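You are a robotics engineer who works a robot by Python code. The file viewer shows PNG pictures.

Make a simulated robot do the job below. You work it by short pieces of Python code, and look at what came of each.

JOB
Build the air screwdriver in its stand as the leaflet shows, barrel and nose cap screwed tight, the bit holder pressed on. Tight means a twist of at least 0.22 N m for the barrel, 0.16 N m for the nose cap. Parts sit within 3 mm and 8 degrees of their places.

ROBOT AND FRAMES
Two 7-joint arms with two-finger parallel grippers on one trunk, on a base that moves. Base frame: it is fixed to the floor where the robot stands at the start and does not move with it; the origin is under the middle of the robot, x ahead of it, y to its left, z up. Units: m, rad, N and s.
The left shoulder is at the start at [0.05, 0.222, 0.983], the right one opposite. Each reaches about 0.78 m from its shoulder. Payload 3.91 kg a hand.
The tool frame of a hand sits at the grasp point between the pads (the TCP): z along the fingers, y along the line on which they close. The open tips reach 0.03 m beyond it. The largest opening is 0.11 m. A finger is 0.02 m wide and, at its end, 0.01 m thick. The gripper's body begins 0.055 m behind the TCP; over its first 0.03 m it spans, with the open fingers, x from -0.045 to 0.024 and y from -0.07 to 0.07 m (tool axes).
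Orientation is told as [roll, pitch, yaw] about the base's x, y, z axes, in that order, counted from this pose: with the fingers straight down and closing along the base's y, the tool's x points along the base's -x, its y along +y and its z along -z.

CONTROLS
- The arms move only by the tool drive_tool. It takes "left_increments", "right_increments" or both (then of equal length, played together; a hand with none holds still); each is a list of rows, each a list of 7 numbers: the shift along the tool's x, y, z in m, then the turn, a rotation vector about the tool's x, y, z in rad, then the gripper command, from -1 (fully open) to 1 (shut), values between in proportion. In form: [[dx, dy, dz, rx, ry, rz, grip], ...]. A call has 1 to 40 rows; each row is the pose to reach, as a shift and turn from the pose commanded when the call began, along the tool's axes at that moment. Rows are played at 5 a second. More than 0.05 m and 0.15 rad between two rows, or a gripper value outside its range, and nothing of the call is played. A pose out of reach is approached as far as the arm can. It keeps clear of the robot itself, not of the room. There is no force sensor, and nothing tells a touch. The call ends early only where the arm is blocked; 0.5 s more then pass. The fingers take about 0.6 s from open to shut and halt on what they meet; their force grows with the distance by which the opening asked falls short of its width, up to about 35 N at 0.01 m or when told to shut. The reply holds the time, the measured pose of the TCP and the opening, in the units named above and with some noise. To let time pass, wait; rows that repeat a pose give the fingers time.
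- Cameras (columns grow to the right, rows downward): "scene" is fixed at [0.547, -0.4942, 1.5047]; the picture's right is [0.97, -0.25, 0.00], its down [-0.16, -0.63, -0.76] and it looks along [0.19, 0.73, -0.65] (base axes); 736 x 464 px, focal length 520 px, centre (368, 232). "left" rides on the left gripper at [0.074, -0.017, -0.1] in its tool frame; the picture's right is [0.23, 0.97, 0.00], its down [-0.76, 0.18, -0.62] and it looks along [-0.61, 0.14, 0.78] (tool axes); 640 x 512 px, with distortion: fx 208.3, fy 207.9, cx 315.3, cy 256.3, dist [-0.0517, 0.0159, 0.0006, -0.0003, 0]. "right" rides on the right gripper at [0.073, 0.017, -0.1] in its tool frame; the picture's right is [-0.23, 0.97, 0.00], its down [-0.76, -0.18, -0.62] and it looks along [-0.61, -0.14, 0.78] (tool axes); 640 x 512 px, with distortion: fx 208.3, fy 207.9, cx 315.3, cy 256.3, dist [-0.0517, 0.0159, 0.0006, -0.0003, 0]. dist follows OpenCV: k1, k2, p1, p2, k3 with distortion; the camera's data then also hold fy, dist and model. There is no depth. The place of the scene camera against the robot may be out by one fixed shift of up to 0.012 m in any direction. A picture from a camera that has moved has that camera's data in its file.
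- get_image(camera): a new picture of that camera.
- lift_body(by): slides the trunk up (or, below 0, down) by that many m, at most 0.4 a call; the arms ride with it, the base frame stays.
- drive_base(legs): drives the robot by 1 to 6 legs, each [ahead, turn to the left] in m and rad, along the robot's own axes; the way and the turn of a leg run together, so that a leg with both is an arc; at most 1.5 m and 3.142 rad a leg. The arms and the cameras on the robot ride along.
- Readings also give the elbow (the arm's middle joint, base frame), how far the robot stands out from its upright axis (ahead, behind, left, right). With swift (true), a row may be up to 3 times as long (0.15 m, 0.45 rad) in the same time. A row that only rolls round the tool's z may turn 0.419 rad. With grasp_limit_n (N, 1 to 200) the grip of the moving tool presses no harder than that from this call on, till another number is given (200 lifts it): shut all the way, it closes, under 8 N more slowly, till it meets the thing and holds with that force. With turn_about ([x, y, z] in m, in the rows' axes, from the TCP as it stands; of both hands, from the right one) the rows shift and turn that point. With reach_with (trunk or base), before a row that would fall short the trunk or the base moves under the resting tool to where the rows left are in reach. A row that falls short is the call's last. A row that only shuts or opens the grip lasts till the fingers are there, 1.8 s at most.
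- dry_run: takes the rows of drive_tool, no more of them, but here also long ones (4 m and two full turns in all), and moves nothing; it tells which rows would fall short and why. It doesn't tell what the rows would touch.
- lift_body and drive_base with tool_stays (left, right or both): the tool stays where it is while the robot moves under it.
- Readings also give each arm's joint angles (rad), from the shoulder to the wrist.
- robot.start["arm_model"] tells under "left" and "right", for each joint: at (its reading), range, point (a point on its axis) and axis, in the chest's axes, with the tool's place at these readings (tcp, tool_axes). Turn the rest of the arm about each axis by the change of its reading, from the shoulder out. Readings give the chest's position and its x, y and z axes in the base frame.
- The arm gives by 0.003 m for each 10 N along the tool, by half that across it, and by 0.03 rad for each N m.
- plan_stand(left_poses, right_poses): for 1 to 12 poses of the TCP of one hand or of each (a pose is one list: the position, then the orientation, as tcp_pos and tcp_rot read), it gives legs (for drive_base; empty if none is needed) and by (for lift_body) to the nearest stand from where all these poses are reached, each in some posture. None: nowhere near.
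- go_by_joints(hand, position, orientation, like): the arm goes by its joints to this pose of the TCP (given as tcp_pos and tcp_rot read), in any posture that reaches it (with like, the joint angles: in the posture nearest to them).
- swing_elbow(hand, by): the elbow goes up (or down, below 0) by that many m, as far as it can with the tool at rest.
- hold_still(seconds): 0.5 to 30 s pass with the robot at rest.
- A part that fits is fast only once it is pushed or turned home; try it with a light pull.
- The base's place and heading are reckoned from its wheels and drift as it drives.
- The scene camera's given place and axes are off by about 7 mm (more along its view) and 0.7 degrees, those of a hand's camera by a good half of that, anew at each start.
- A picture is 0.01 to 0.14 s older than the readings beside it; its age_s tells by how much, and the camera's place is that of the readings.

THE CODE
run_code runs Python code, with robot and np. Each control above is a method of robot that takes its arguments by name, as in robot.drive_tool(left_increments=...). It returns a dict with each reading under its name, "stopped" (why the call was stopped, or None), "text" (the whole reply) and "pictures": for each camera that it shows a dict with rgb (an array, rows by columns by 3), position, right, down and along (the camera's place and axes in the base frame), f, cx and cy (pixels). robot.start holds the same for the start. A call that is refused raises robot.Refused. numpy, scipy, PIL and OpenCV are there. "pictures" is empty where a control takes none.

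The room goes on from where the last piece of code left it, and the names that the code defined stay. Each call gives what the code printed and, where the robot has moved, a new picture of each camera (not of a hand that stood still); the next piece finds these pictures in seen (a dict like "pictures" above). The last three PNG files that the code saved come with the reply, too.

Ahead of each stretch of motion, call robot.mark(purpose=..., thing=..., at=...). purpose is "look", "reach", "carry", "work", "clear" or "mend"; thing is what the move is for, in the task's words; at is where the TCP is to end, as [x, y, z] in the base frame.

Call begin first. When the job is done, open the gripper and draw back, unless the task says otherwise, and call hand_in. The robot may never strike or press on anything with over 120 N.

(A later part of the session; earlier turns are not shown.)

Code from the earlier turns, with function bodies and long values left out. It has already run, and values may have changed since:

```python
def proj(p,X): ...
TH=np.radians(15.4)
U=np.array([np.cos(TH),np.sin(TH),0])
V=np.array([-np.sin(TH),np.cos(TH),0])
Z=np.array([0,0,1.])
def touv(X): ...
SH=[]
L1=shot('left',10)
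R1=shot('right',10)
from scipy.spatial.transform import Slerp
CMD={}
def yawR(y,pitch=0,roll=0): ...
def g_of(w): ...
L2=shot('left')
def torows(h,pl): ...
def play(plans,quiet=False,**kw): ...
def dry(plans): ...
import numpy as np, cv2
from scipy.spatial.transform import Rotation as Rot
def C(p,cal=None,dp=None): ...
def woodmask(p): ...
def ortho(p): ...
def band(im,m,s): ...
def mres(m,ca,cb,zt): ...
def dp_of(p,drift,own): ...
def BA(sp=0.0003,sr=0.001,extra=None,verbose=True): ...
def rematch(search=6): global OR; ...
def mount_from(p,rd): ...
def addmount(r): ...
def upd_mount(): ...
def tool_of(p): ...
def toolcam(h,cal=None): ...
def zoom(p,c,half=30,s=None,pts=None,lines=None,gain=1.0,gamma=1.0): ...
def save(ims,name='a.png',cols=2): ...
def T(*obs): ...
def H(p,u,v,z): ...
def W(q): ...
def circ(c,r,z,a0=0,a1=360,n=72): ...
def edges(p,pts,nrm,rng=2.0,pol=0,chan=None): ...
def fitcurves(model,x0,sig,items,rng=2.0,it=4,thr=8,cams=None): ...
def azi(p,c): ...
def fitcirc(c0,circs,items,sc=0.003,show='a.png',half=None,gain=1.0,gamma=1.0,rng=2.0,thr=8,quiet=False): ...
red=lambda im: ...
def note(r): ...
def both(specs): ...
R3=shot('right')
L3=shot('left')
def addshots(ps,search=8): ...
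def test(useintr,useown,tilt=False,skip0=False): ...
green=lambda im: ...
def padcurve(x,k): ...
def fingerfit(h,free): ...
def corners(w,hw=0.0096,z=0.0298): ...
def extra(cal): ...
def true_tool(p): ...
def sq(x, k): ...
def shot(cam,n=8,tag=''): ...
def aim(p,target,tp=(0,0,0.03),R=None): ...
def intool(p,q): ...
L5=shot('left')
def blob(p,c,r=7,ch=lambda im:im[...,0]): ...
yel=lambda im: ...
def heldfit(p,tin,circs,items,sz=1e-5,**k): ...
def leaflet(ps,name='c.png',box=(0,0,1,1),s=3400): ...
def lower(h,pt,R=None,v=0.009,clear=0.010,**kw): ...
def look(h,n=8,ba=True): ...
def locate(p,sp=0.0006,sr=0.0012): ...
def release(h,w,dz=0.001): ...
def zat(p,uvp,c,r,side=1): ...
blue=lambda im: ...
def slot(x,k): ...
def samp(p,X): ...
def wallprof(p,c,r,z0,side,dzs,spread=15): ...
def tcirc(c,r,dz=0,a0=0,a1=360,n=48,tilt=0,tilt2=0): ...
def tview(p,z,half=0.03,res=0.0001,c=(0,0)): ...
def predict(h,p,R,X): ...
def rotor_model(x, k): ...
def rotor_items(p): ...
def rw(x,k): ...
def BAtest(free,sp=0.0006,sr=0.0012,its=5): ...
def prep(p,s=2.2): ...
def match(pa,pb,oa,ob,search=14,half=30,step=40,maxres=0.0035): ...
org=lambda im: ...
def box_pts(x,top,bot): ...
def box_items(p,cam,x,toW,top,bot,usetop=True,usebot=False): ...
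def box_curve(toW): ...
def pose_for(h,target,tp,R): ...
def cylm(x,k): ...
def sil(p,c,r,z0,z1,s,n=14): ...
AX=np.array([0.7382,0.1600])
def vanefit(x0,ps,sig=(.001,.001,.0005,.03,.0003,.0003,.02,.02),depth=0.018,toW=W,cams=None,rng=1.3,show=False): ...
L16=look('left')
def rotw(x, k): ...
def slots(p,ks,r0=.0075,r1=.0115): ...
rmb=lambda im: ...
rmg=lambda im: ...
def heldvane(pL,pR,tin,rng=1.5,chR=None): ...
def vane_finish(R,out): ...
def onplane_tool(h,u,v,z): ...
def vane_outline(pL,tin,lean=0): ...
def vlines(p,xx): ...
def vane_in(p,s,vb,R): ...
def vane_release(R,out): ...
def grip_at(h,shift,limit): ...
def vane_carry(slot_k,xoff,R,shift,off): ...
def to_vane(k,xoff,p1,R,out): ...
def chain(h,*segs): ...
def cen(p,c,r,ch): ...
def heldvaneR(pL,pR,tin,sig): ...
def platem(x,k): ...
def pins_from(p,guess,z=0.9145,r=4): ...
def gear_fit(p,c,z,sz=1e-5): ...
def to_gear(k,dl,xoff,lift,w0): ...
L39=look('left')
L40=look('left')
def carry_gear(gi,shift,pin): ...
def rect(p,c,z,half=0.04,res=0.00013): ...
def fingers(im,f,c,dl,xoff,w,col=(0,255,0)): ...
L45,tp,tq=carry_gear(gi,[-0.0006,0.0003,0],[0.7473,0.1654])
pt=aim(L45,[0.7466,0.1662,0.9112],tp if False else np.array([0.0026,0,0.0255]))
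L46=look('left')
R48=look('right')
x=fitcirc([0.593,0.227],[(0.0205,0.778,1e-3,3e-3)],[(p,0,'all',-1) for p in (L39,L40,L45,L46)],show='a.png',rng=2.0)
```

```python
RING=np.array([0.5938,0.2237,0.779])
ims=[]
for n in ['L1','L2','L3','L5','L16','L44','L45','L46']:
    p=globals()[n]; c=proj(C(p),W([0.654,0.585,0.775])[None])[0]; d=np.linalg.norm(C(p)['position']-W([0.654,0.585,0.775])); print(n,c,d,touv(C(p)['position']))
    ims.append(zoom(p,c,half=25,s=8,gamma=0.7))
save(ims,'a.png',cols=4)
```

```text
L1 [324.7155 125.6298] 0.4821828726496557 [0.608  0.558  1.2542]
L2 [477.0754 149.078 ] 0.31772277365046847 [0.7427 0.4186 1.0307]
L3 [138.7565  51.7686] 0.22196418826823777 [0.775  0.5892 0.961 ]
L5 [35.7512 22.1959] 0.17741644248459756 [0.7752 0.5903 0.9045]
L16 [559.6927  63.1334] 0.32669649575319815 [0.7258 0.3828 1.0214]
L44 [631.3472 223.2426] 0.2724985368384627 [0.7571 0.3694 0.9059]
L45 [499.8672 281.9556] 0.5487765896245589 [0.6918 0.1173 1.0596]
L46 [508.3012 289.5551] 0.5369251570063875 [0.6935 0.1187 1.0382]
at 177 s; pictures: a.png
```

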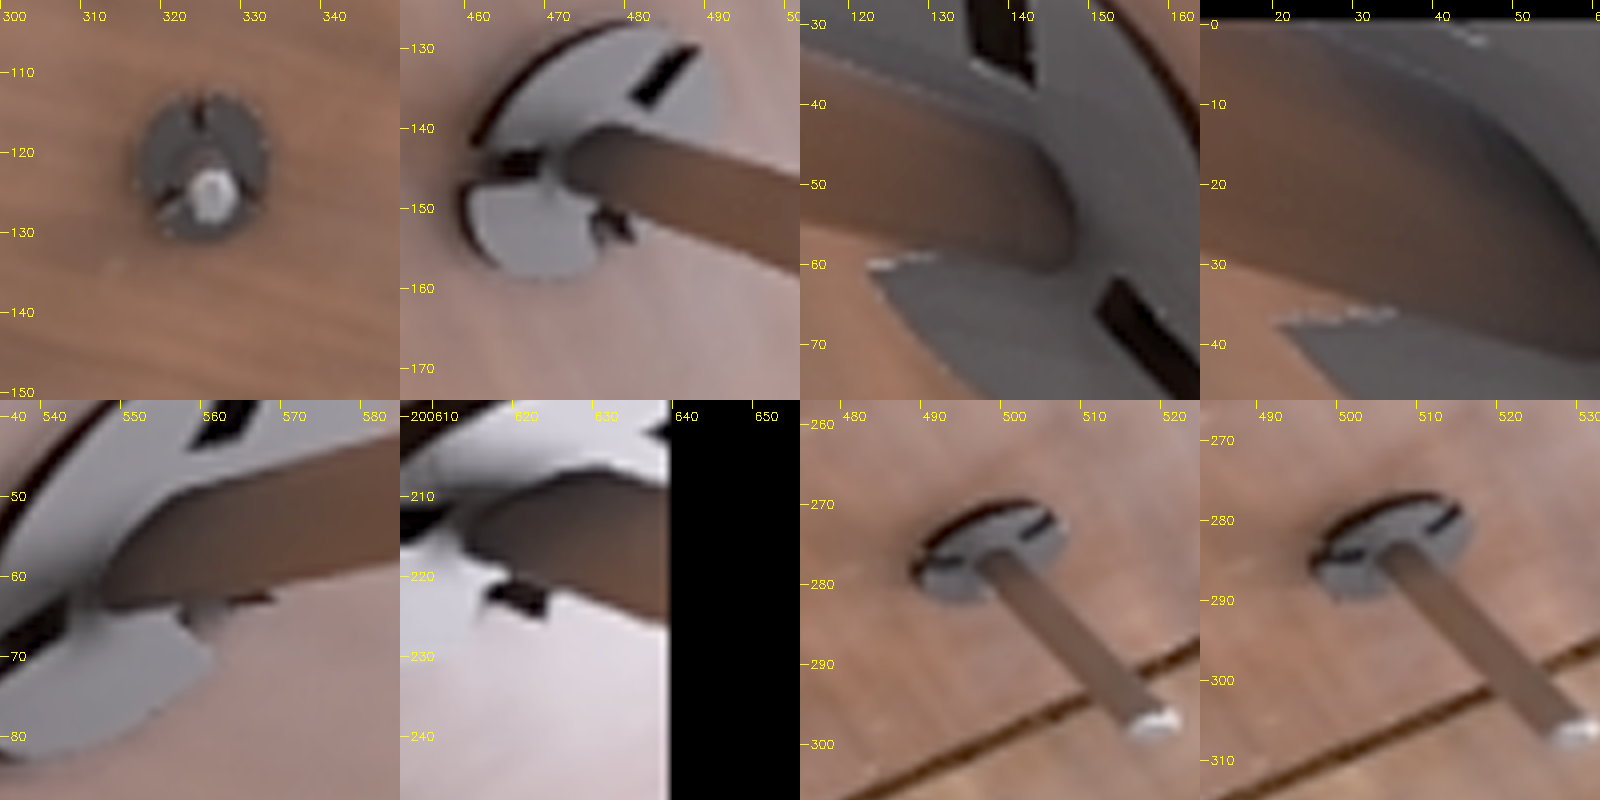

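```python
ims=[]
for n in ['L1','L2','L3','L5','L16','L45']:
    im,f=rect(globals()[n],(0.654,0.585),0.764,half=0.03,res=0.00015); ims.append((255*(im/255.)**0.7).astype(np.uint8))
save(ims,'a.png',cols=3)
save([zoom(L2,(505,152),half=55,gamma=0.8),zoom(L3,(105,50),half=75,gamma=0.8)],'b.png')
```

```text
at 177 s; pictures: a.png, b.png
```

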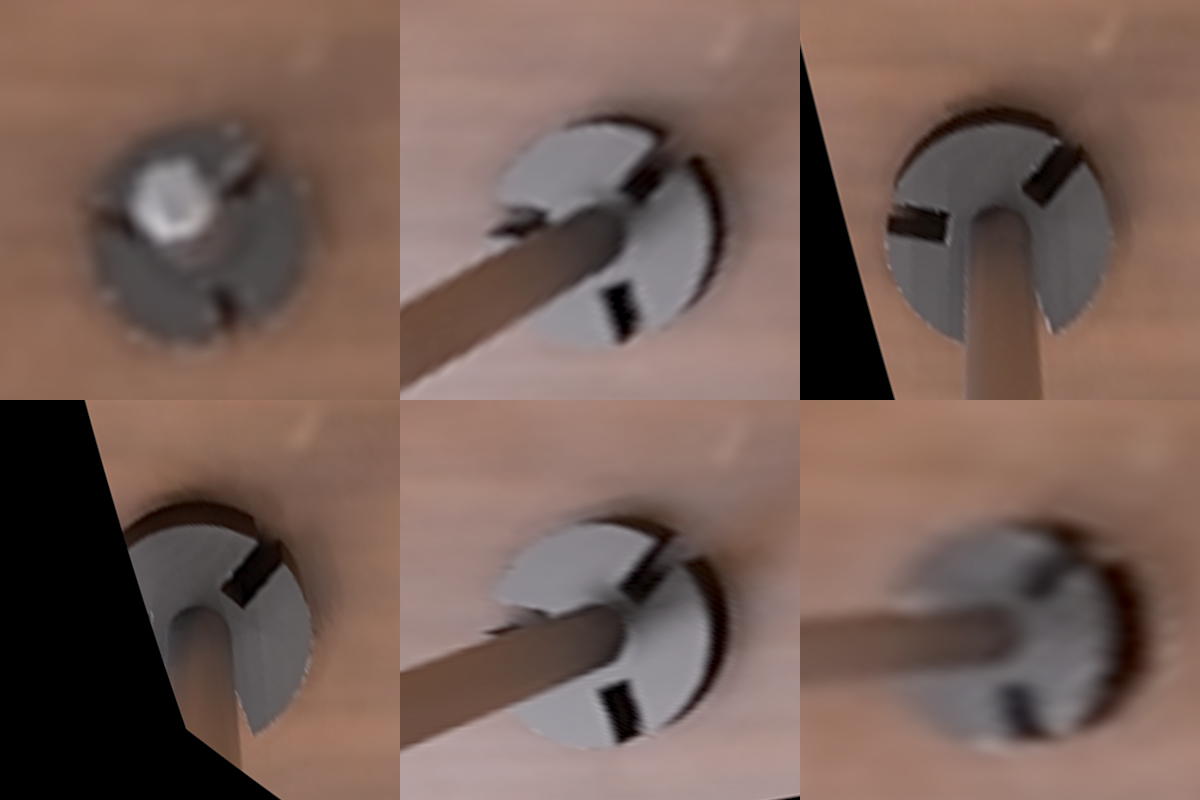

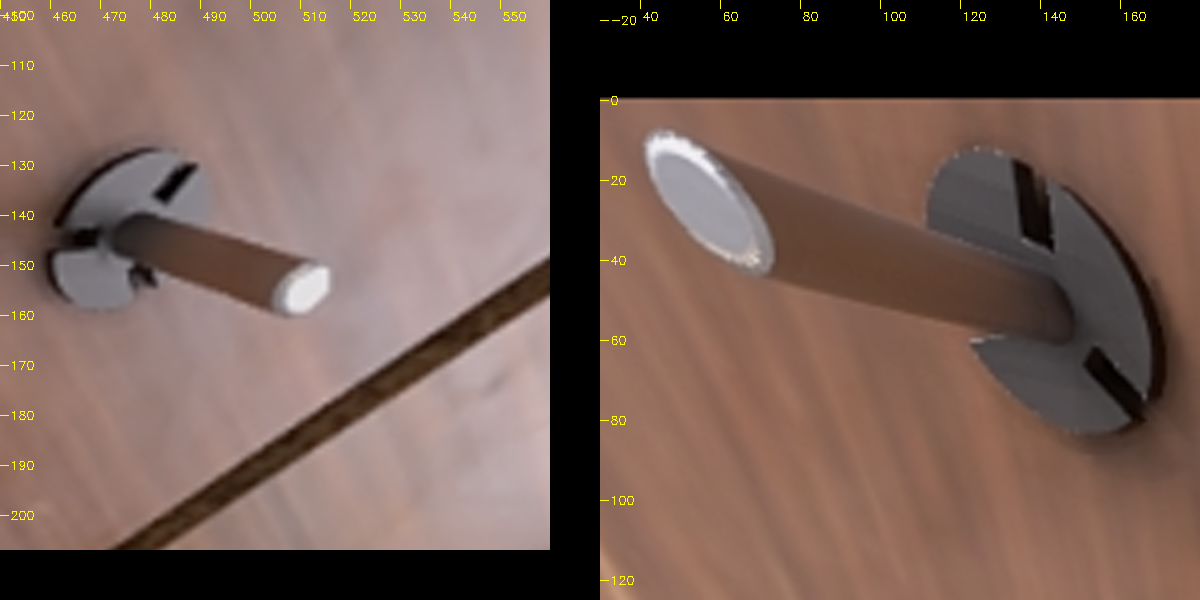

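```python
top=T((L2,511,154.7),(L3,56.5,25.7),(L45,519.5,297),(L1,326.5,125.3)); print(top)
x=fitcirc(top[0][:2],[(0.0045,top[0][2],1e-3,2e-3)],[(p,0,'all',-1) for p in (L2,L3)],show='b.png',rng=1.5)
x2=fitcirc(top[0][:2],[(0.0167,0.764,1e-3,2e-3)],[(p,0,'near',-1) for p in (L2,L3,L16,L5)],show='a.png',rng=2)
```

```text
(array([0.6479, 0.5855, 0.8179]), [0.0004, 0.0001, 0.0007, 0.0007])
centre [0.6484 0.5853] sd [0.14 0.03] | dia,z [(np.float64(8.62), np.float64(0.8188), np.float64(0.17))] [(0.31, 40), (0.2, 46)]
centre [0.6488 0.5853] sd [0.06 0.04] | dia,z [(np.float64(33.57), np.float64(0.7643), np.float64(0.1))] [(0.1, 44), (0.1, 42), (0.13, 43), (0.08, 33)]
at 177 s; pictures: b.png, a.png
```

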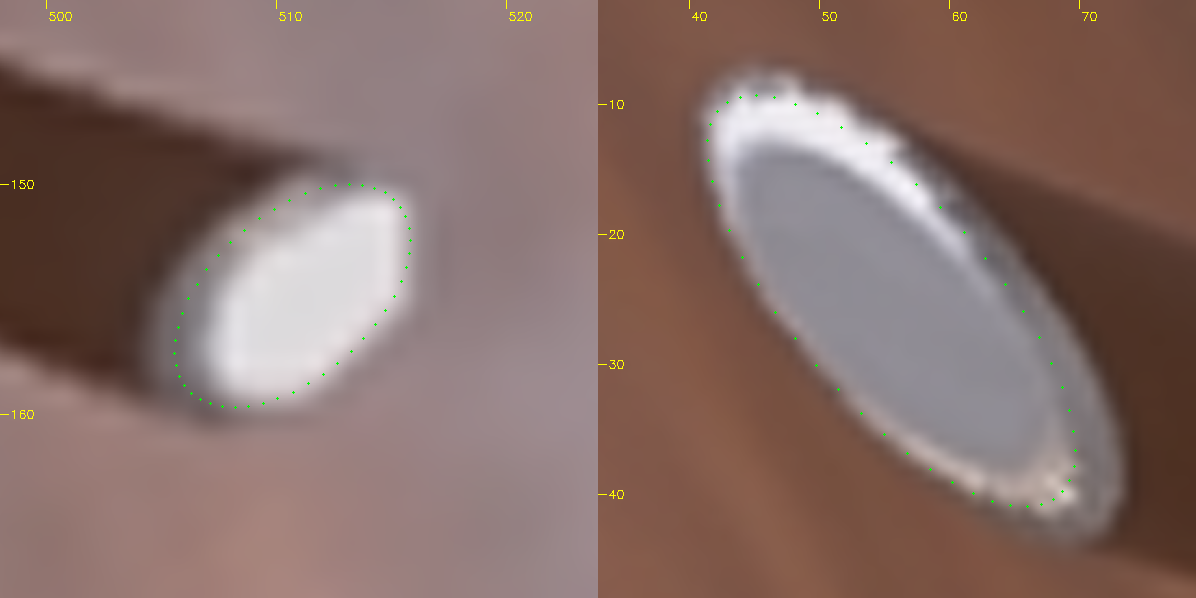

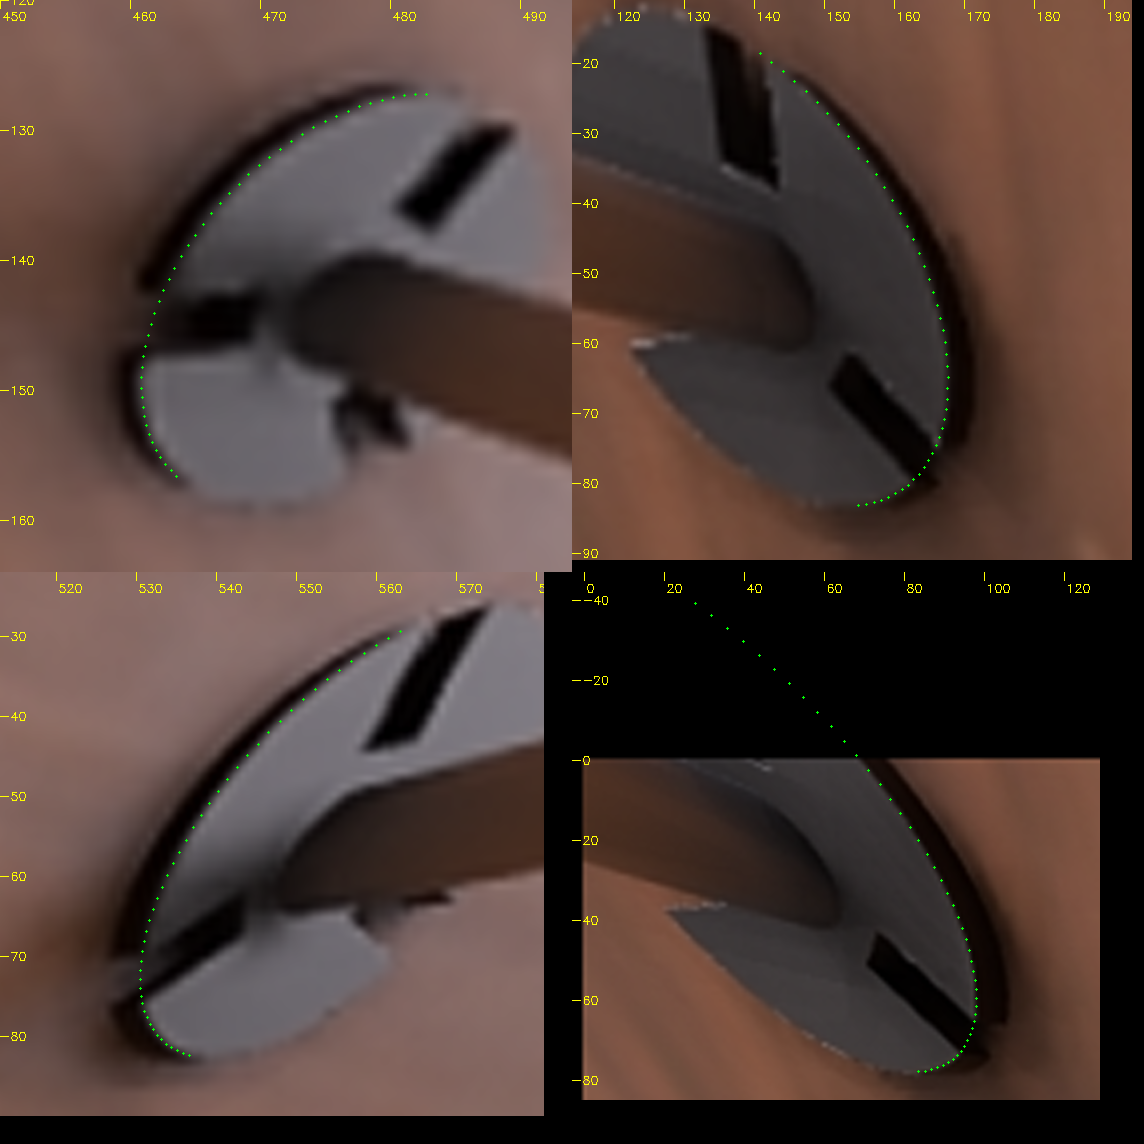

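```python
p0,Rp=CMD['left']; Rr=yawR(TH+np.radians(15))
robot.mark(purpose='clear',thing='planet gear',at=(p0+[0,0,0.014]).tolist())
play({'left':[(p0+[0,0,0.0005],Rp,g_of(0.018)),(p0+[0,0,0.0012],Rp,g_of(0.018))]},quiet=True)
pv=pose_for('left',[RING[0],RING[1],RING[2]-0.011],[0,0,0.03],Rr)
robot.mark(purpose='reach',thing='ring gear',at=pv.tolist())
Rm=Slerp([0,1],Rot.from_matrix([Rp,Rr]))
mid=0.45*p0+0.55*pv; mid[2]=0.945
pl=chain('left',dict(wps=[(p0+[0,0,0.016],Rp)],vmax=0.014,ease=False),dict(wps=[(p0+[0,0,0.024]+0.2*(pv-p0)*[1,1,0],Rm(0.2).as_matrix()),(mid,Rm(0.55).as_matrix()),(pv+[0,0,0.08]+0.05*(mid-pv)*[1,1,0],Rr),(pv+[0,0,0.024],Rr)],grip=g_of(0.056),gfrac=(0.15,0.5),vmax=0.04),dict(wps=[(pv,Rr)],vmax=0.011))
print(dry({'left':pl}))
play({'left':pl})
L47=look('left'); R49=look('right')
x=fitcirc(RING,[(0.0206,0.779,1e-4,1e-5)],[(L47,0,'all',-1)],show='b.png')
ri=intool(L47,[x[0],x[1],x[3]]); print(ri*1000)
save([zoom(R49,(528,258),half=30,gamma=0.8)],'a.png')
```

```text
every row is in reach
left t 181.5 tcp [0.5136 0.3747 0.7974] uv [0.5947 0.2249 0.7974] rpy [0.002, -0.001, 0.529] w 0.0555 q [ 1.37  0.53 -1.81  2.23  1.22 -1.41  1.99] stopped None ('meas-cmd mm', array([ 1.3,  0.2, -0.6]))
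left true [0.5936 0.2235 0.7978] [ 0.0018 -0.0004  0.5286] true-cmd [ 0.2 -1.5 -0.2]
right true [ 0.7051 -0.0807  0.9752] [-0.0014 -0.0023  0.6185] true-cmd [ 0.1 -0.7  0.2]
centre [0.5932 0.2236] sd [0.05 0.06] | dia,z [(np.float64(41.51), np.float64(0.779), np.float64(0.01))] [(0.2, 48)]
[ 0.3354  0.1783 18.7781]
at 182 s; pictures: scene, left, b.png, a.png
```

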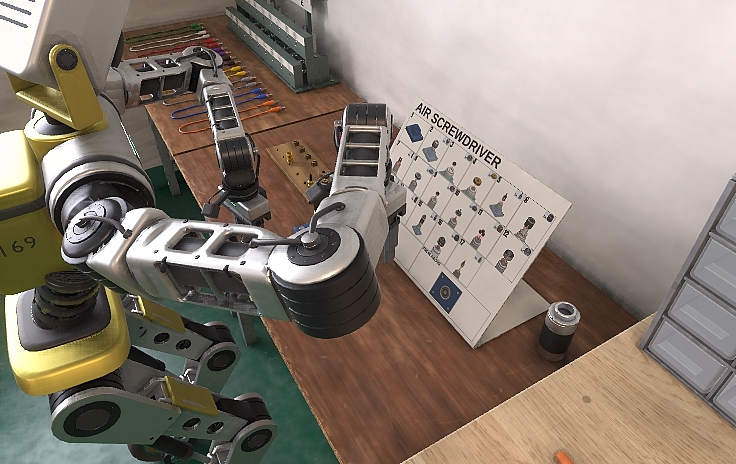

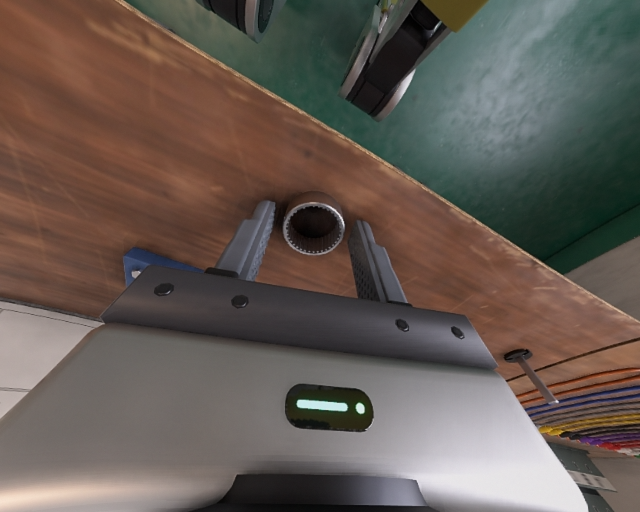

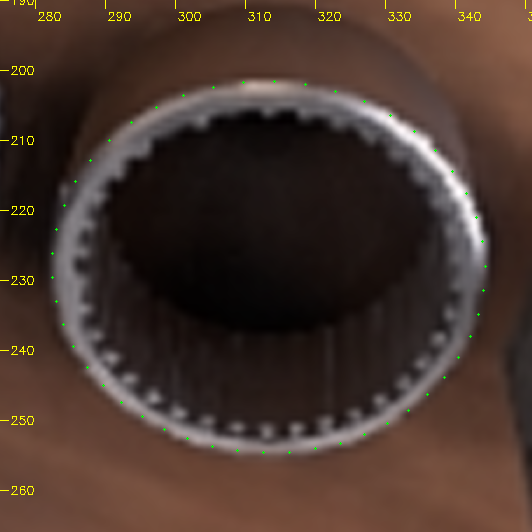

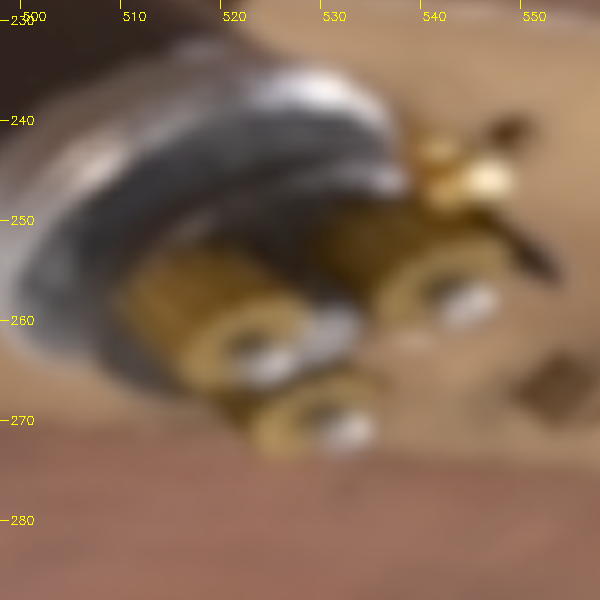

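```python
robot.mark(purpose='reach',thing='ring gear',at=CMD['left'][0].tolist())
r=grip_at('left',[0.0002,0.0002,0],12)
p0,Rr=CMD['left']; tp=np.array([0.0002,0,ri[2]])
hov=pose_for('left',[AX[0],AX[1],0.942],tp,Rr)+W([0.0004,0,0])
robot.mark(purpose='carry',thing='ring gear',at=(hov-[0,0,0.031]).tolist())
d=(hov-p0)*[1,1,0]
pl=chain('left',dict(wps=[(p0+[0,0,0.010],Rr)],vmax=0.012,ease=False),dict(wps=[(p0+[0,0,0.09]+0.1*d,Rr),(np.r_[(p0+0.45*d)[:2],hov[2]+0.008],Rr),(hov+[0,0,0.012]-0.12*d,Rr),(hov,Rr)],vmax=0.036))
r=play({'left':pl})
L48=look('left'); R50=look('right')
tq=heldfit(L48,tp,[(0.0207,0)],[(L48,0,'all',-1)],show='b.png'); print(tq*1000)
t,Rt=true_tool(L48); print('ring top at',touv(t+Rt@tq))
save([zoom(L48,(315,215),half=50,gamma=0.7),zoom(R50,(540,270),half=50,gamma=0.8)],'a.png')
```

```text
left t 183.0 tcp [0.5127 0.3735 0.7994] uv [0.5935 0.2239 0.7994] rpy [0.002, -0.003, 0.529] w 0.0415 q [ 1.37  0.53 -1.81  2.23  1.22 -1.42  1.99] stopped None ('meas-cmd mm', array([ 0.6, -1.1,  1.4]))
left t 185.8 tcp [0.6693 0.3515 0.9614] uv [0.7386 0.1611 0.9614] rpy [0.001, 0.001, 0.526] w 0.0411 q [ 1.66  0.27 -1.52  1.61  1.66 -1.65  1.59] stopped None ('meas-cmd mm', array([ 0.3, -0.1,  0.6]))
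left true [0.7385 0.1602 0.961 ] [0.0029 0.0002 0.5274] true-cmd [ 0.1 -1.1  0.3]
right true [ 0.7051 -0.0807  0.975 ] [-0.0013 -0.0019  0.6186] true-cmd [ 0.1 -0.7  0. ]
centre [0.7376 0.1603] sd [0.09 0.1 ] | dia,z [(np.float64(41.06), np.float64(0.9423), np.float64(0.01))] [(0.33, 40)]
[ 0.8193  0.2347 18.779 ]
ring top at [0.7376 0.1603 0.9423]
at 186 s; pictures: scene, left, b.png, a.png
```

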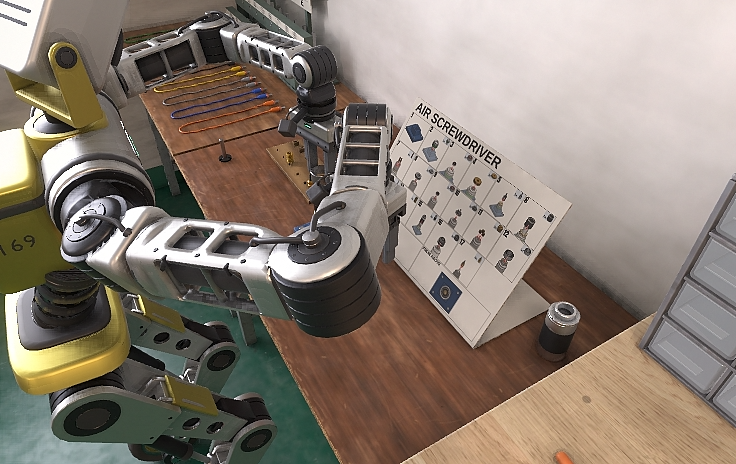

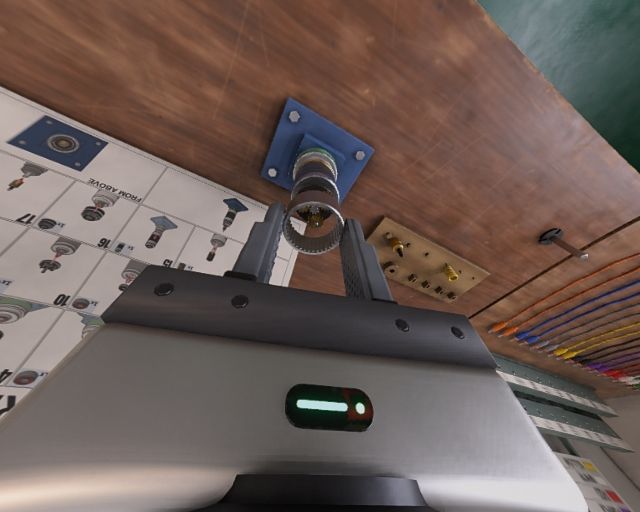

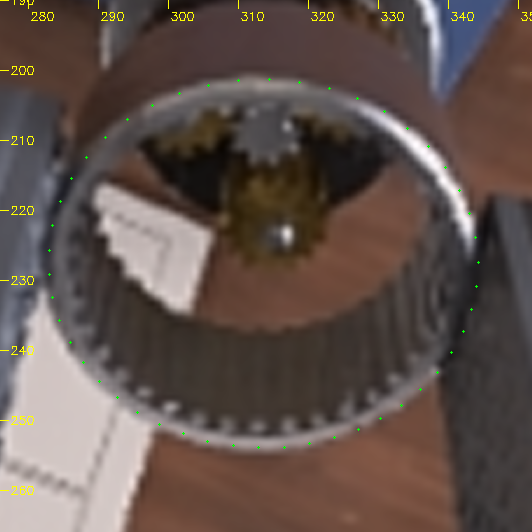

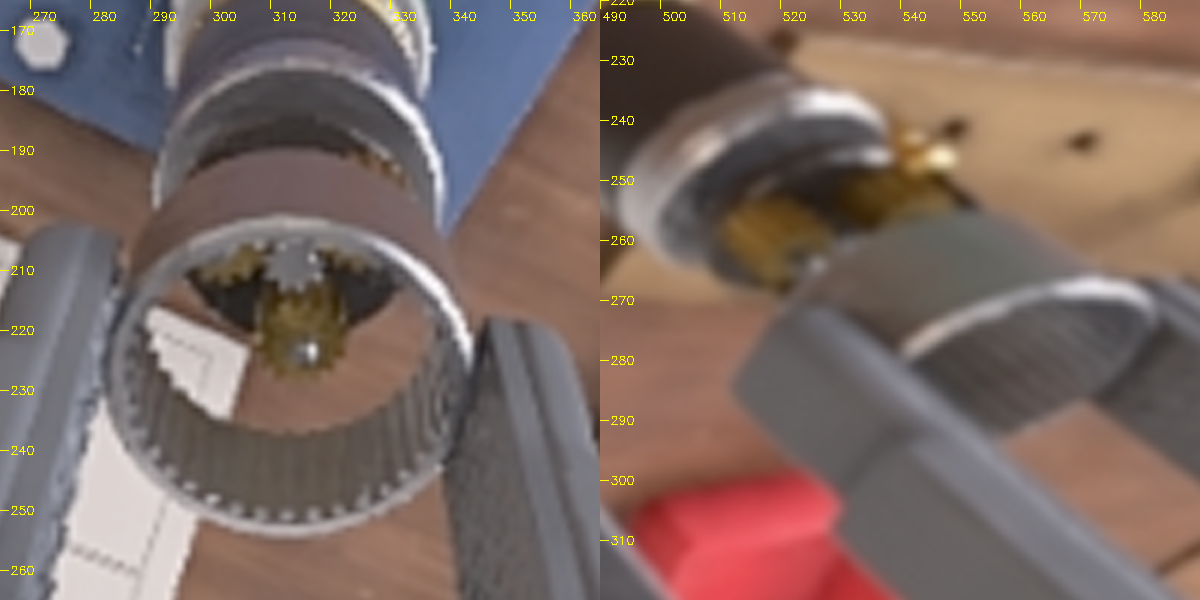

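```python
sun=H(L48,313.8,208.8,0.9097); print('sun',sun,'pin',H(L48,315,223.6,0.9135))
tg=0.5*(sun[:2]+np.array(AX[:2]))
assert np.linalg.norm(sun[:2]-AX[:2])<0.001
tp=np.array([0.0006,0.0001,ri[2]])
pt=aim(L48,[tg[0],tg[1],0.9103],tp)
print((touv(pt-CMD['left'][0])*1000))
robot.mark(purpose='carry',thing='ring gear',at=pt.tolist())
r=lower('left',pt,v=0.005,clear=0.024)
L49=look('left'); R51=look('right')
tq=heldfit(L49,tp,[(0.0207,0)],[(L49,0,'all',-1)],show=None); print(tq*1000)
t,Rt=true_tool(L49); print('ring top at',touv(t+Rt@tq))
save([zoom(L49,(315,222),half=40,gamma=0.7),zoom(R51,(525,258),half=40,gamma=0.8)],'a.png')
```

```text
sun [0.738  0.1603 0.9097] pin [0.7476 0.1664 0.9135]
[  0.2182  -0.0647 -31.9552]
left t 187.8 tcp [0.6702 0.3513 0.9306] uv [0.7394 0.1607 0.9306] rpy [0.003, -0.002, 0.529] w 0.0411 q [ 1.61  0.28 -1.55  1.62  1.61 -1.6   1.6 ] stopped None ('meas-cmd mm', array([ 0.9, -0.3,  1.8]))
left true [0.7389 0.1601 0.9307] [ 0.0016 -0.0029  0.528 ] true-cmd [ 0.3 -1.1  1.8]
right true [ 0.705  -0.0807  0.9754] [-0.0014 -0.0025  0.6185] true-cmd [ 0.  -0.7  0.4]
centre [0.738  0.1602] sd [0.09 0.09] | dia,z [(np.float64(41.0), np.float64(0.9119), np.float64(0.01))] [(0.31, 41)]
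[ 0.8823  0.2133 18.7775]
ring top at [0.738  0.1602 0.9119]
at 188 s; pictures: scene, left, a.png
```

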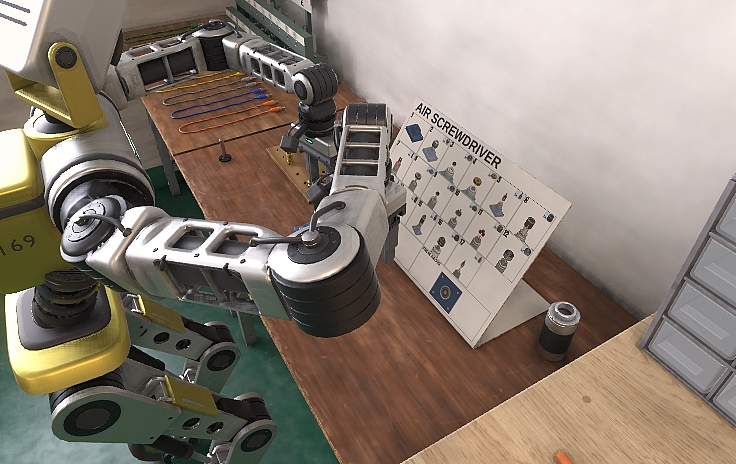

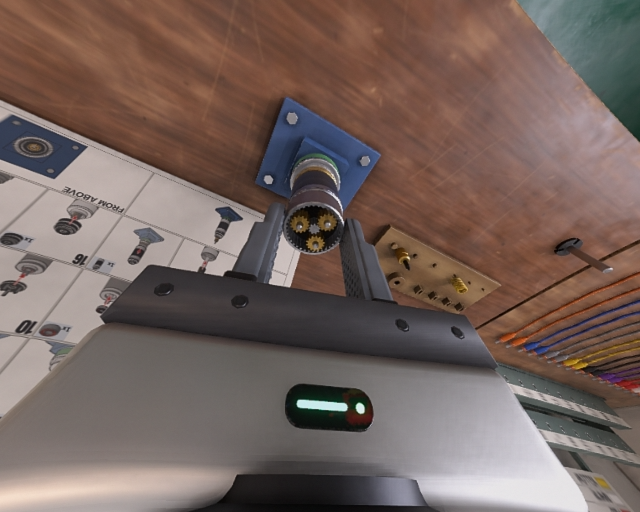

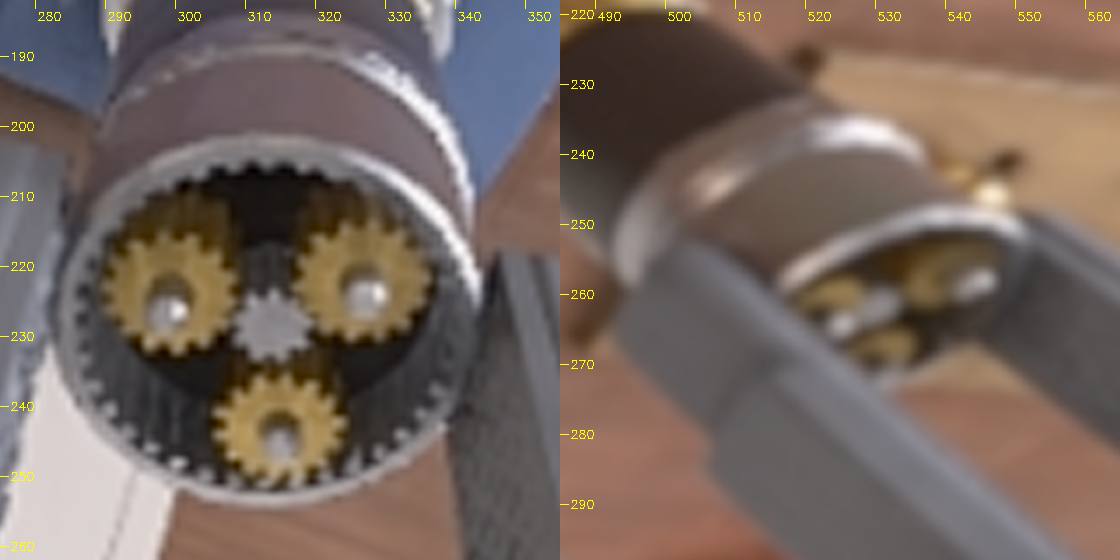

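```python
SP=np.array([0.6486,0.5853,0.8188])
p0,Rp=CMD['left']; Rs=yawR(TH+np.radians(20))
robot.mark(purpose='clear',thing='ring gear',at=(p0+[0,0,0.022]).tolist())
play({'left':[(p0+[0,0,0.0008],Rp,g_of(0.052)),(p0+[0,0,0.002],Rp,g_of(0.052))]},quiet=True)
pv=pose_for('left',[SP[0],SP[1],SP[2]-0.026],[0,0,0.03],Rs)+W([0.0003,0.0005,0])
robot.mark(purpose='reach',thing='spindle',at=pv.tolist())
Rm=Slerp([0,1],Rot.from_matrix([Rp,Rs])); d=(pv-p0)*[1,1,0]
pl=chain('left',dict(wps=[(p0+[0,0,0.022],Rp)],vmax=0.016,ease=False),dict(wps=[(p0+[0,0,0.032]+0.12*d,Rm(0.15).as_matrix()),(np.r_[(p0+0.6*d)[:2],0.945],Rm(0.7).as_matrix()),(pv+[0,0,0.07]-0.04*d,Rs),(pv+[0,0,0.036],Rs)],grip=g_of(0.028),gfrac=(0.2,0.5),vmax=0.042),dict(wps=[(pv,Rs)],vmax=0.014))
print(dry({'left':pl}))
play({'left':pl})
L50=look('left'); R52=look('right')
x=fitcirc(SP,[(0.0168,0.7643,1e-4,1e-5)],[(L50,0,'near',-1)],show=None)
si=intool(L50,[x[0],x[1],x[3]]); print(si*1000, intool(L50,SP)*1000)
im,f=rect(L50,x[:2],0.7643,half=0.025,res=0.0001)
save([zoom(L50,(315,215),half=50,gamma=0.8),im,zoom(R52,(528,258),half=30,gamma=0.8)],'a.png',cols=3)
```

```text
every row is in reach
left t 193.4 tcp [0.4705 0.7375 0.8213] uv [0.6495 0.5861 0.8213] rpy [0.001, -0.001, 0.62] w 0.0283 q [ 1.32  1.55 -1.6   1.92  1.46 -1.31  0.72] stopped None ('meas-cmd mm', array([ 1.2, -0.7, -1.5]))
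left true [0.6485 0.5843 0.823 ] [ 0.0025 -0.0011  0.6205] true-cmd [ 0.  -2.8  0.2]
right true [ 0.705  -0.0807  0.9753] [-0.0014 -0.0024  0.6185] true-cmd [ 0.  -0.7  0.3]
centre [0.6484 0.5857] sd [0.15 0.13] | dia,z [(np.float64(33.73), np.float64(0.7643), np.float64(0.01))] [(0.08, 33)]
[-0.3089  1.2006 58.702 ] [-0.4152  0.9164  4.2012]
at 193 s; pictures: scene, left, a.png
```

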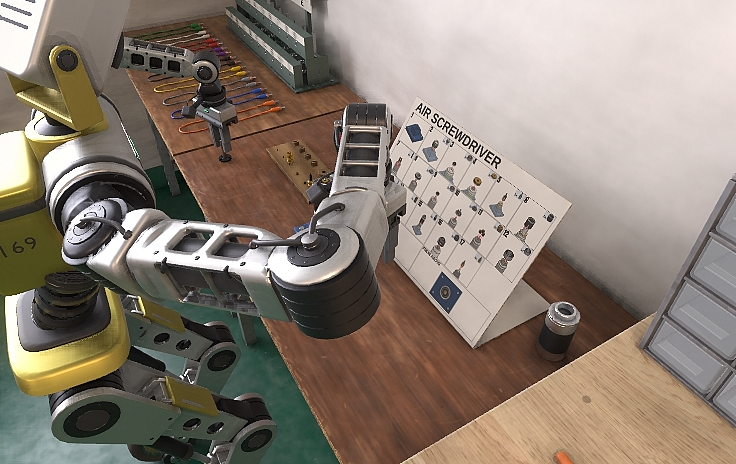

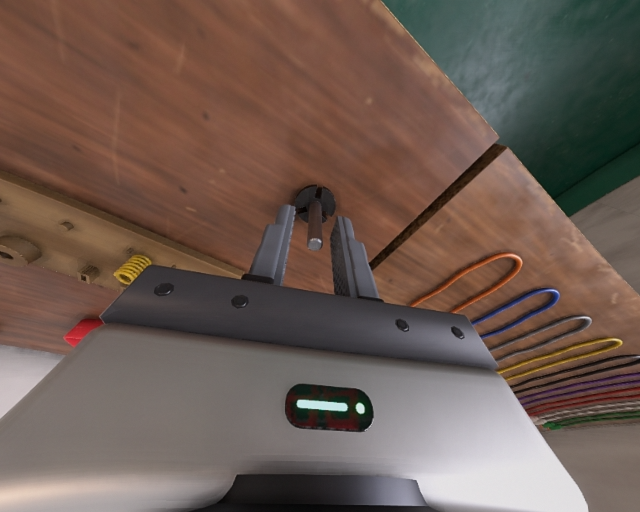

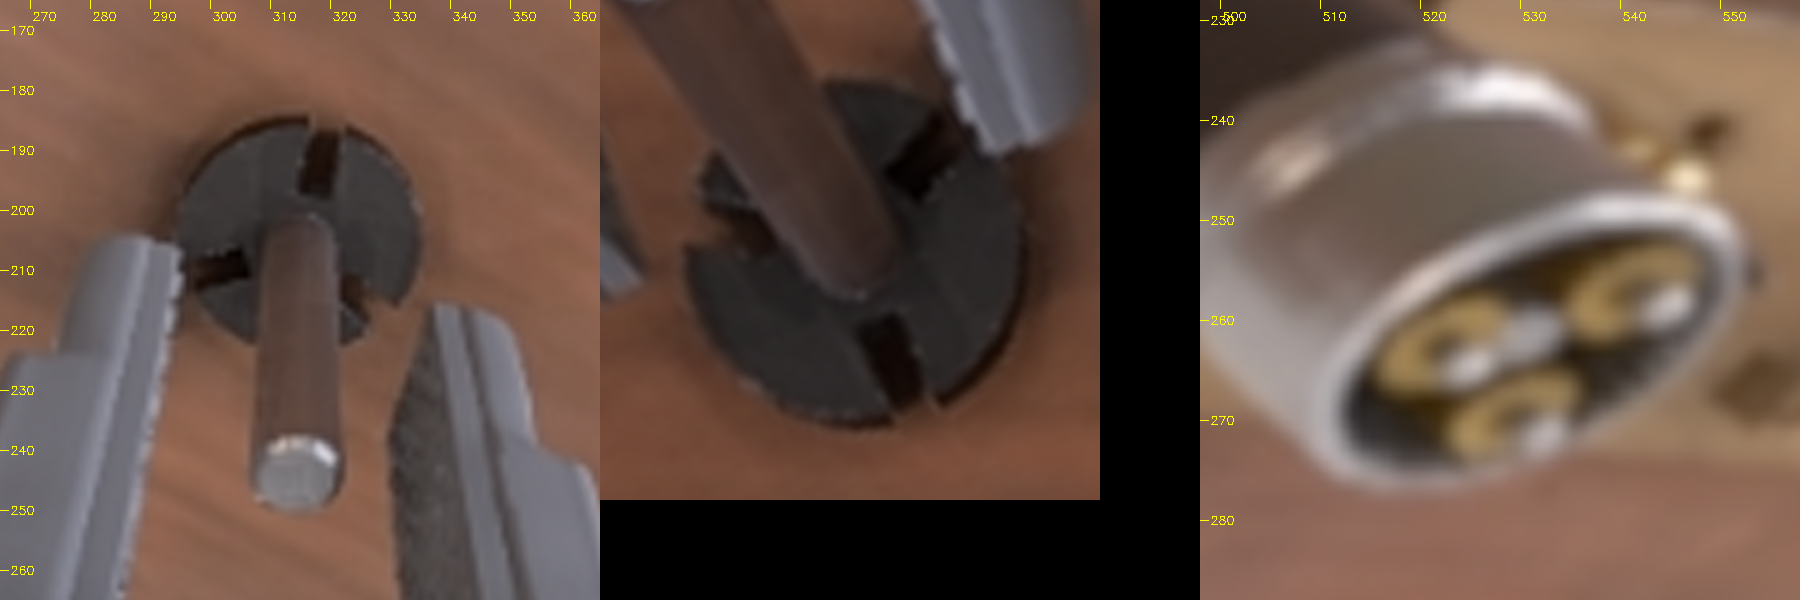

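```python
from scipy.ndimage import map_coordinates
def polar(p,c,z,rs,angs):
    X=np.array([[ [c[0]+r*np.cos(a),c[1]+r*np.sin(a),z] for a in np.radians(angs)] for r in rs]).reshape(-1,3)@np.array([U,V,Z])
    uv=proj(C(p),X); g=p['rgb'].astype(float)
    return np.stack([map_coordinates(g[...,k],[uv[:,1],uv[:,0]],order=3) for k in range(3)],-1).reshape(len(rs),len(angs),3)
def slotang(p,c,z,a0,rs=(0.009,0.010,0.011,0.012)):
    an=np.arange(a0-25,a0+25.01,0.25); pr=polar(p,c,z,rs,an)[...,2]; out=[]
    for row in pr:
        base=np.interp(an,[an[10],an[-10]],[row[:20].mean(),row[-20:].mean()]); w=np.clip(1-row/base,0,None); w=np.clip(w/np.percentile(w,80),0,1); w[w<0.25]=0
        out.append((w*an).sum()/w.sum())
    return np.round(out,1)
c=[0.6485,0.5856]
print(slotang(L50,c,0.7643,201),slotang(L50,c,0.7643,321),slotang(L50,c,0.7643,81))
c2=[0.6488,0.5853]
print(slotang(L3,c2,0.7643,321),slotang(L3,c2,0.7643,81),slotang(L16,c2,0.7643,201),slotang(L16,c2,0.7643,321))
pp=[H(L49,298.8,226.5,0.9135),H(L49,327.3,224,0.9135),H(L49,315.2,244.8,0.9135)]; m=np.mean(pp,0); print(m,[ (np.degrees(np.arctan2(q[1]-m[1],q[0]-m[0]))%120).round(1) for q in pp],[np.linalg.norm(q-m) for q in pp])
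pp=[H(R52,524.8,264.3,0.9135),H(R52,544.8,258.3,0.9135),H(R52,532.2,271.2,0.9135)]; m=np.mean(pp,0); print(m,[ (np.degrees(np.arctan2(q[1]-m[1],q[0]-m[0]))%120).round(1) for q in pp],[np.linalg.norm(q-m) for q in pp])
```

```text
[199.7 200.2 200.5 199.6] [321.8 320.7 321.7 321.3] [83.2 80.8 78.  77.3]
[319.1 318.8 318.9 318.8] [80.9 81.5 80.6 80.5] [198.2 197.7 198.4 199.2] [319.8 319.4 319.2 319.4]
[0.7386 0.1606 0.9135] [np.float64(34.3), np.float64(33.1), np.float64(33.2)] [np.float64(0.010663384911826905), np.float64(0.010763105706274723), np.float64(0.010521142734724447)]
[0.7386 0.1629 0.9135] [np.float64(33.6), np.float64(34.1), np.float64(33.1)] [np.float64(0.010754017337204196), np.float64(0.010927742472970165), np.float64(0.010937499206349174)]
at 193 s; pictures: none, as the robot has not moved
```

```python
robot.mark(purpose='reach',thing='spindle',at=CMD['left'][0].tolist())
r=grip_at('left',[-0.0002,0.0011,0],14)
L51=look('left')
p0,Rs=CMD['left']; R2=yawR(TH+np.radians(-26.5)); tp=np.array([0,0,si[2]])
hov=pose_for('left',[AX[0],AX[1],0.928],tp,R2)
robot.mark(purpose='carry',thing='spindle',at=(hov-[0,0,0.012]).tolist())
d=(hov-p0)*[1,1,0]; Rm=Slerp([0,1],Rot.from_matrix([Rs,R2]))
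pl=chain('left',dict(wps=[(p0+[0,0,0.010],Rs)],vmax=0.012,ease=False),dict(wps=[(p0+[0,0,0.085]+0.1*d,Rm(0.1).as_matrix()),(np.r_[(p0+0.55*d)[:2],hov[2]+0.012],Rm(0.65).as_matrix()),(hov+[0,0,0.014]-0.07*d,R2),(hov,R2)],vmax=0.038))
r=play({'left':pl})
L52=look('left'); R53=look('right')
save([zoom(L51,(315,205),half=30,gamma=0.7),zoom(L52,(315,205),half=30,gamma=0.7),zoom(R53,(535,265),half=30,gamma=0.8)],'a.png',cols=3)
```

```text
left t 194.8 tcp [0.4695 0.7394 0.822 ] uv [0.649  0.5882 0.822 ] rpy [0.001, -0.001, 0.616] w 0.0091 q [ 1.32  1.56 -1.6   1.92  1.47 -1.31  0.72] stopped None ('meas-cmd mm', array([ 0.7,  0.2, -0.8]))
left true [0.6481 0.5856 0.8225] [ 0.002  -0.0006  0.6186] true-cmd [-0.2 -2.6 -0.3]
left t 199.0 tcp [0.6676 0.3515 0.9861] uv [0.737  0.1616 0.9861] rpy [-0.003, 0.003, -0.188] w 0.0091 q [ 1.72  0.27 -1.48  1.59  1.72 -1.69  0.87] stopped None ('meas-cmd mm', array([-0.9,  0.1, -0.6]))
left true [0.7373 0.1603 0.9868] [-0.0027  0.0015 -0.1902] true-cmd [-0.5 -1.   0.1]
Traceback (most recent call last):
  File "code111", line 10, in <module>
    L52=look('left'); R53=look('right')
                          ~~~~^^^^^^^^^
  File "code34", line 8, in look
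    locate(p); t,R=true_tool(p); print(h,'true',touv(t),R2rpy(R),'true-cmd',(touv(t-p['cmd'][0])*1000).round(1)); return p
                   ~~~~~~~~~^^^
  File "code24", line 13, in true_tool
    c=C(p); tc=toolcam(p['cam']); R=Rof(c)@Rof(tc).T; return c['position']-R@tc['position'],R
               ~~~~~~~^^^^^^^^^^
  File "code14", line 21, in toolcam
    q={k:ref[k] for k in ('f','cx','cy','fy','dist')}; q.update(cam=h,position=t,right=Rm[:,0],down=Rm[:,1],along=Rm[:,2]); return C(q,cal)
         ~~~^^^
IndexError: only integers, slices (`:`), ellipsis (`...`), numpy.newaxis (`None`) and integer or boolean arrays are valid indices
at 199 s; pictures: scene, left
```

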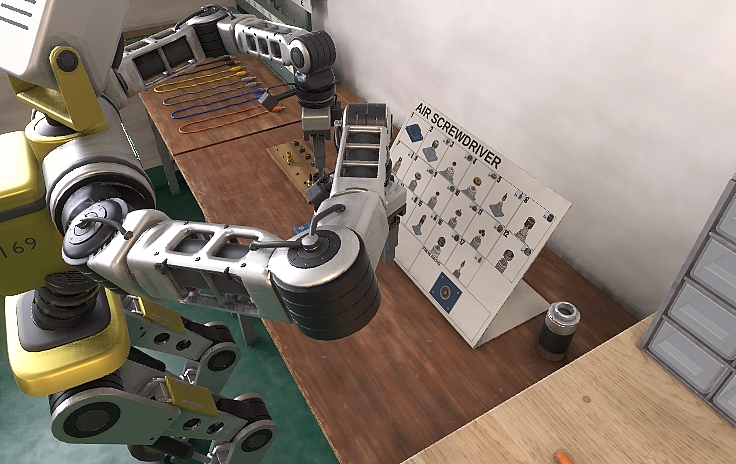

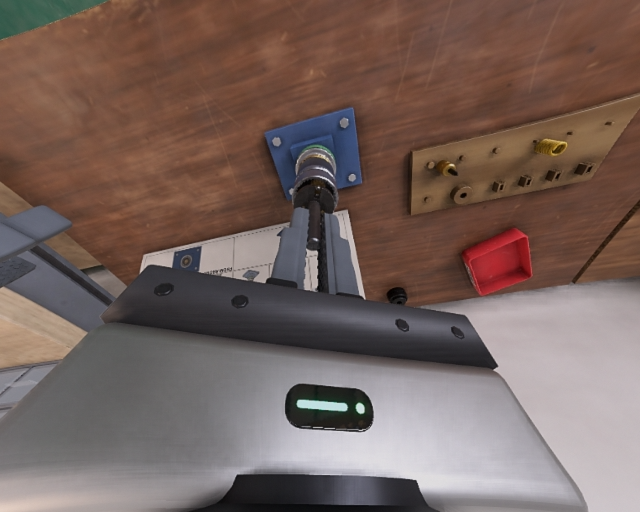

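```python
Rsp=R2.copy()
rs_=[p for p in SH if p['cam']=='right']
i1=[i for i,p in enumerate(rs_) if p is R1]; i3=[i for i,p in enumerate(rs_) if p is R3]; print(i1,i3)
R2=rs_[i3[0]-1]; print(R2['tag'],R2['id'],R3['tag'],R3['id'],R1['tag'],R1['id'])
R53=look('right')
save([zoom(L51,(315,205),half=30,gamma=0.7),zoom(L52,(315,205),half=30,gamma=0.7),zoom(R53,(535,265),half=30,gamma=0.8)],'a.png',cols=3)
```

```text
[0] [3]
start 7  9  1
right true [ 0.7052 -0.0806  0.9754] [-0.0016 -0.0024  0.6185] true-cmd [ 0.2 -0.6  0.4]
at 199 s; pictures: a.png
```

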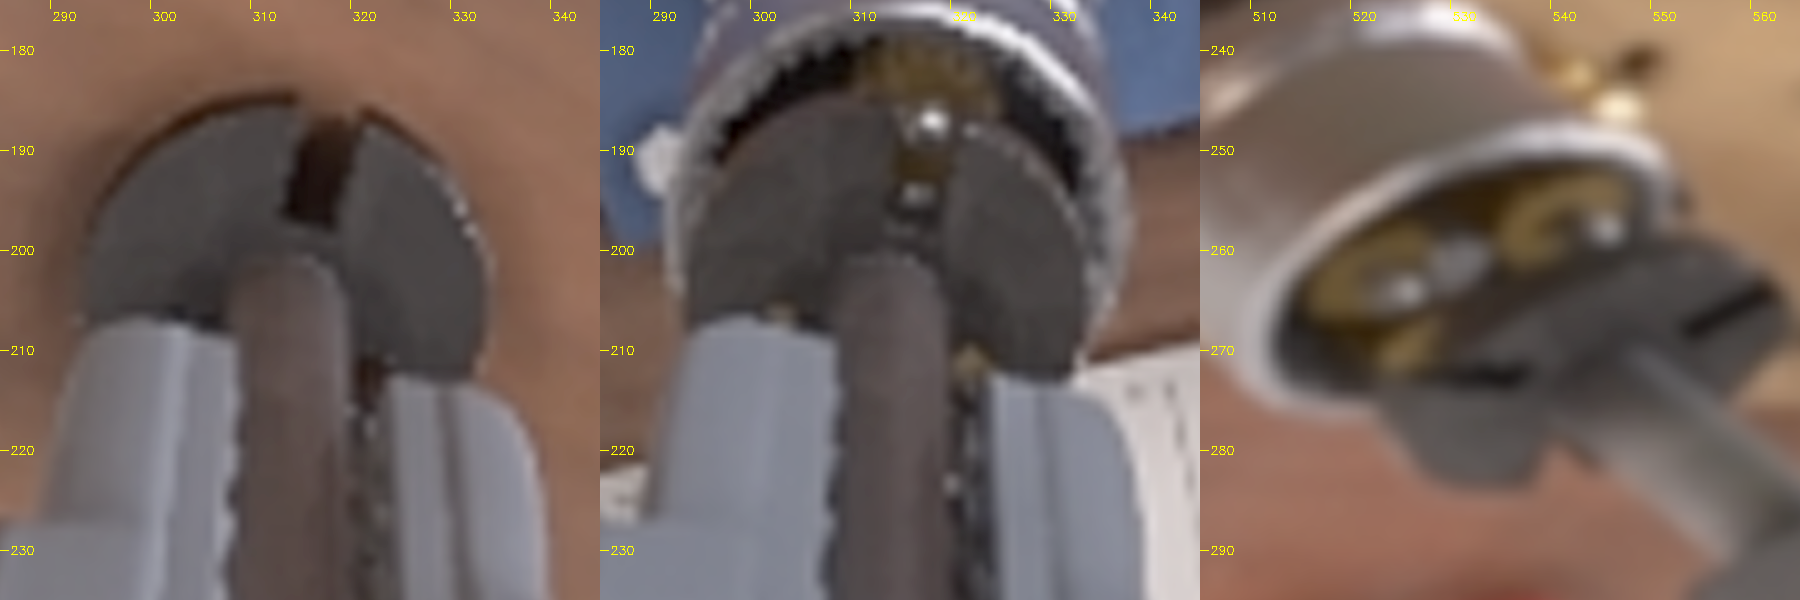

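```python
tq=heldfit(L51,tp,[(0.0168,0)],[(L51,0,'near',-1)],show=None); print('in tool',tq*1000)
t,Rt=true_tool(L51); c=touv(t+Rt@tq); print(c,slotang(L51,c,c[2],200))
t,Rt=true_tool(L52); c=touv(t+Rt@tq); print('disc now',c)
x=fitcirc(AX,[(0.0205,0.9115,1e-4,1e-5)],[(L52,0,'near',1)],show='b.png',gamma=0.7)
pin=H(L52,318.2,187.8,0.9135); print('pin',pin,np.degrees(np.arctan2(pin[1]-0.1602,pin[0]-0.7382)))
print(H(L52,316.6,191.5,c[2]),H(L51,317.1,191.5,0.7643))
im,f=rect(L52,c[:2],c[2],half=0.025,res=0.0001); im=(255*(im/255.)**0.6).astype(np.uint8)
cv2.circle(im,f(c),168,(0,255,0),1)
for a in (153.5,33.5,273.5): cv2.circle(im,f(c[:2]+0.0107*np.array([np.cos(np.radians(a)),np.sin(np.radians(a))])),17,(0,255,0),1)
save([im],'a.png')
```

```text
centre [0.6484 0.586 ] sd [0.18 0.13] | dia,z [(np.float64(33.8), np.float64(0.7638), np.float64(0.01))] [(0.1, 42)]
in tool [-0.3898  0.1762 58.7025]
[0.6484 0.586  0.7638] [201.5 201.6 201.6 200.9]
disc now [0.7376 0.1602 0.9281]
centre [0.7395 0.1599] sd [0.15 0.11] | dia,z [(np.float64(40.9), np.float64(0.9115), np.float64(0.01))] [(0.1, 34)]
pin [0.7289 0.1658 0.9135] 148.9457288836472
[0.7262 0.1651 0.9281] [0.6366 0.5814 0.7643]
at 199 s; pictures: b.png, a.png
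```

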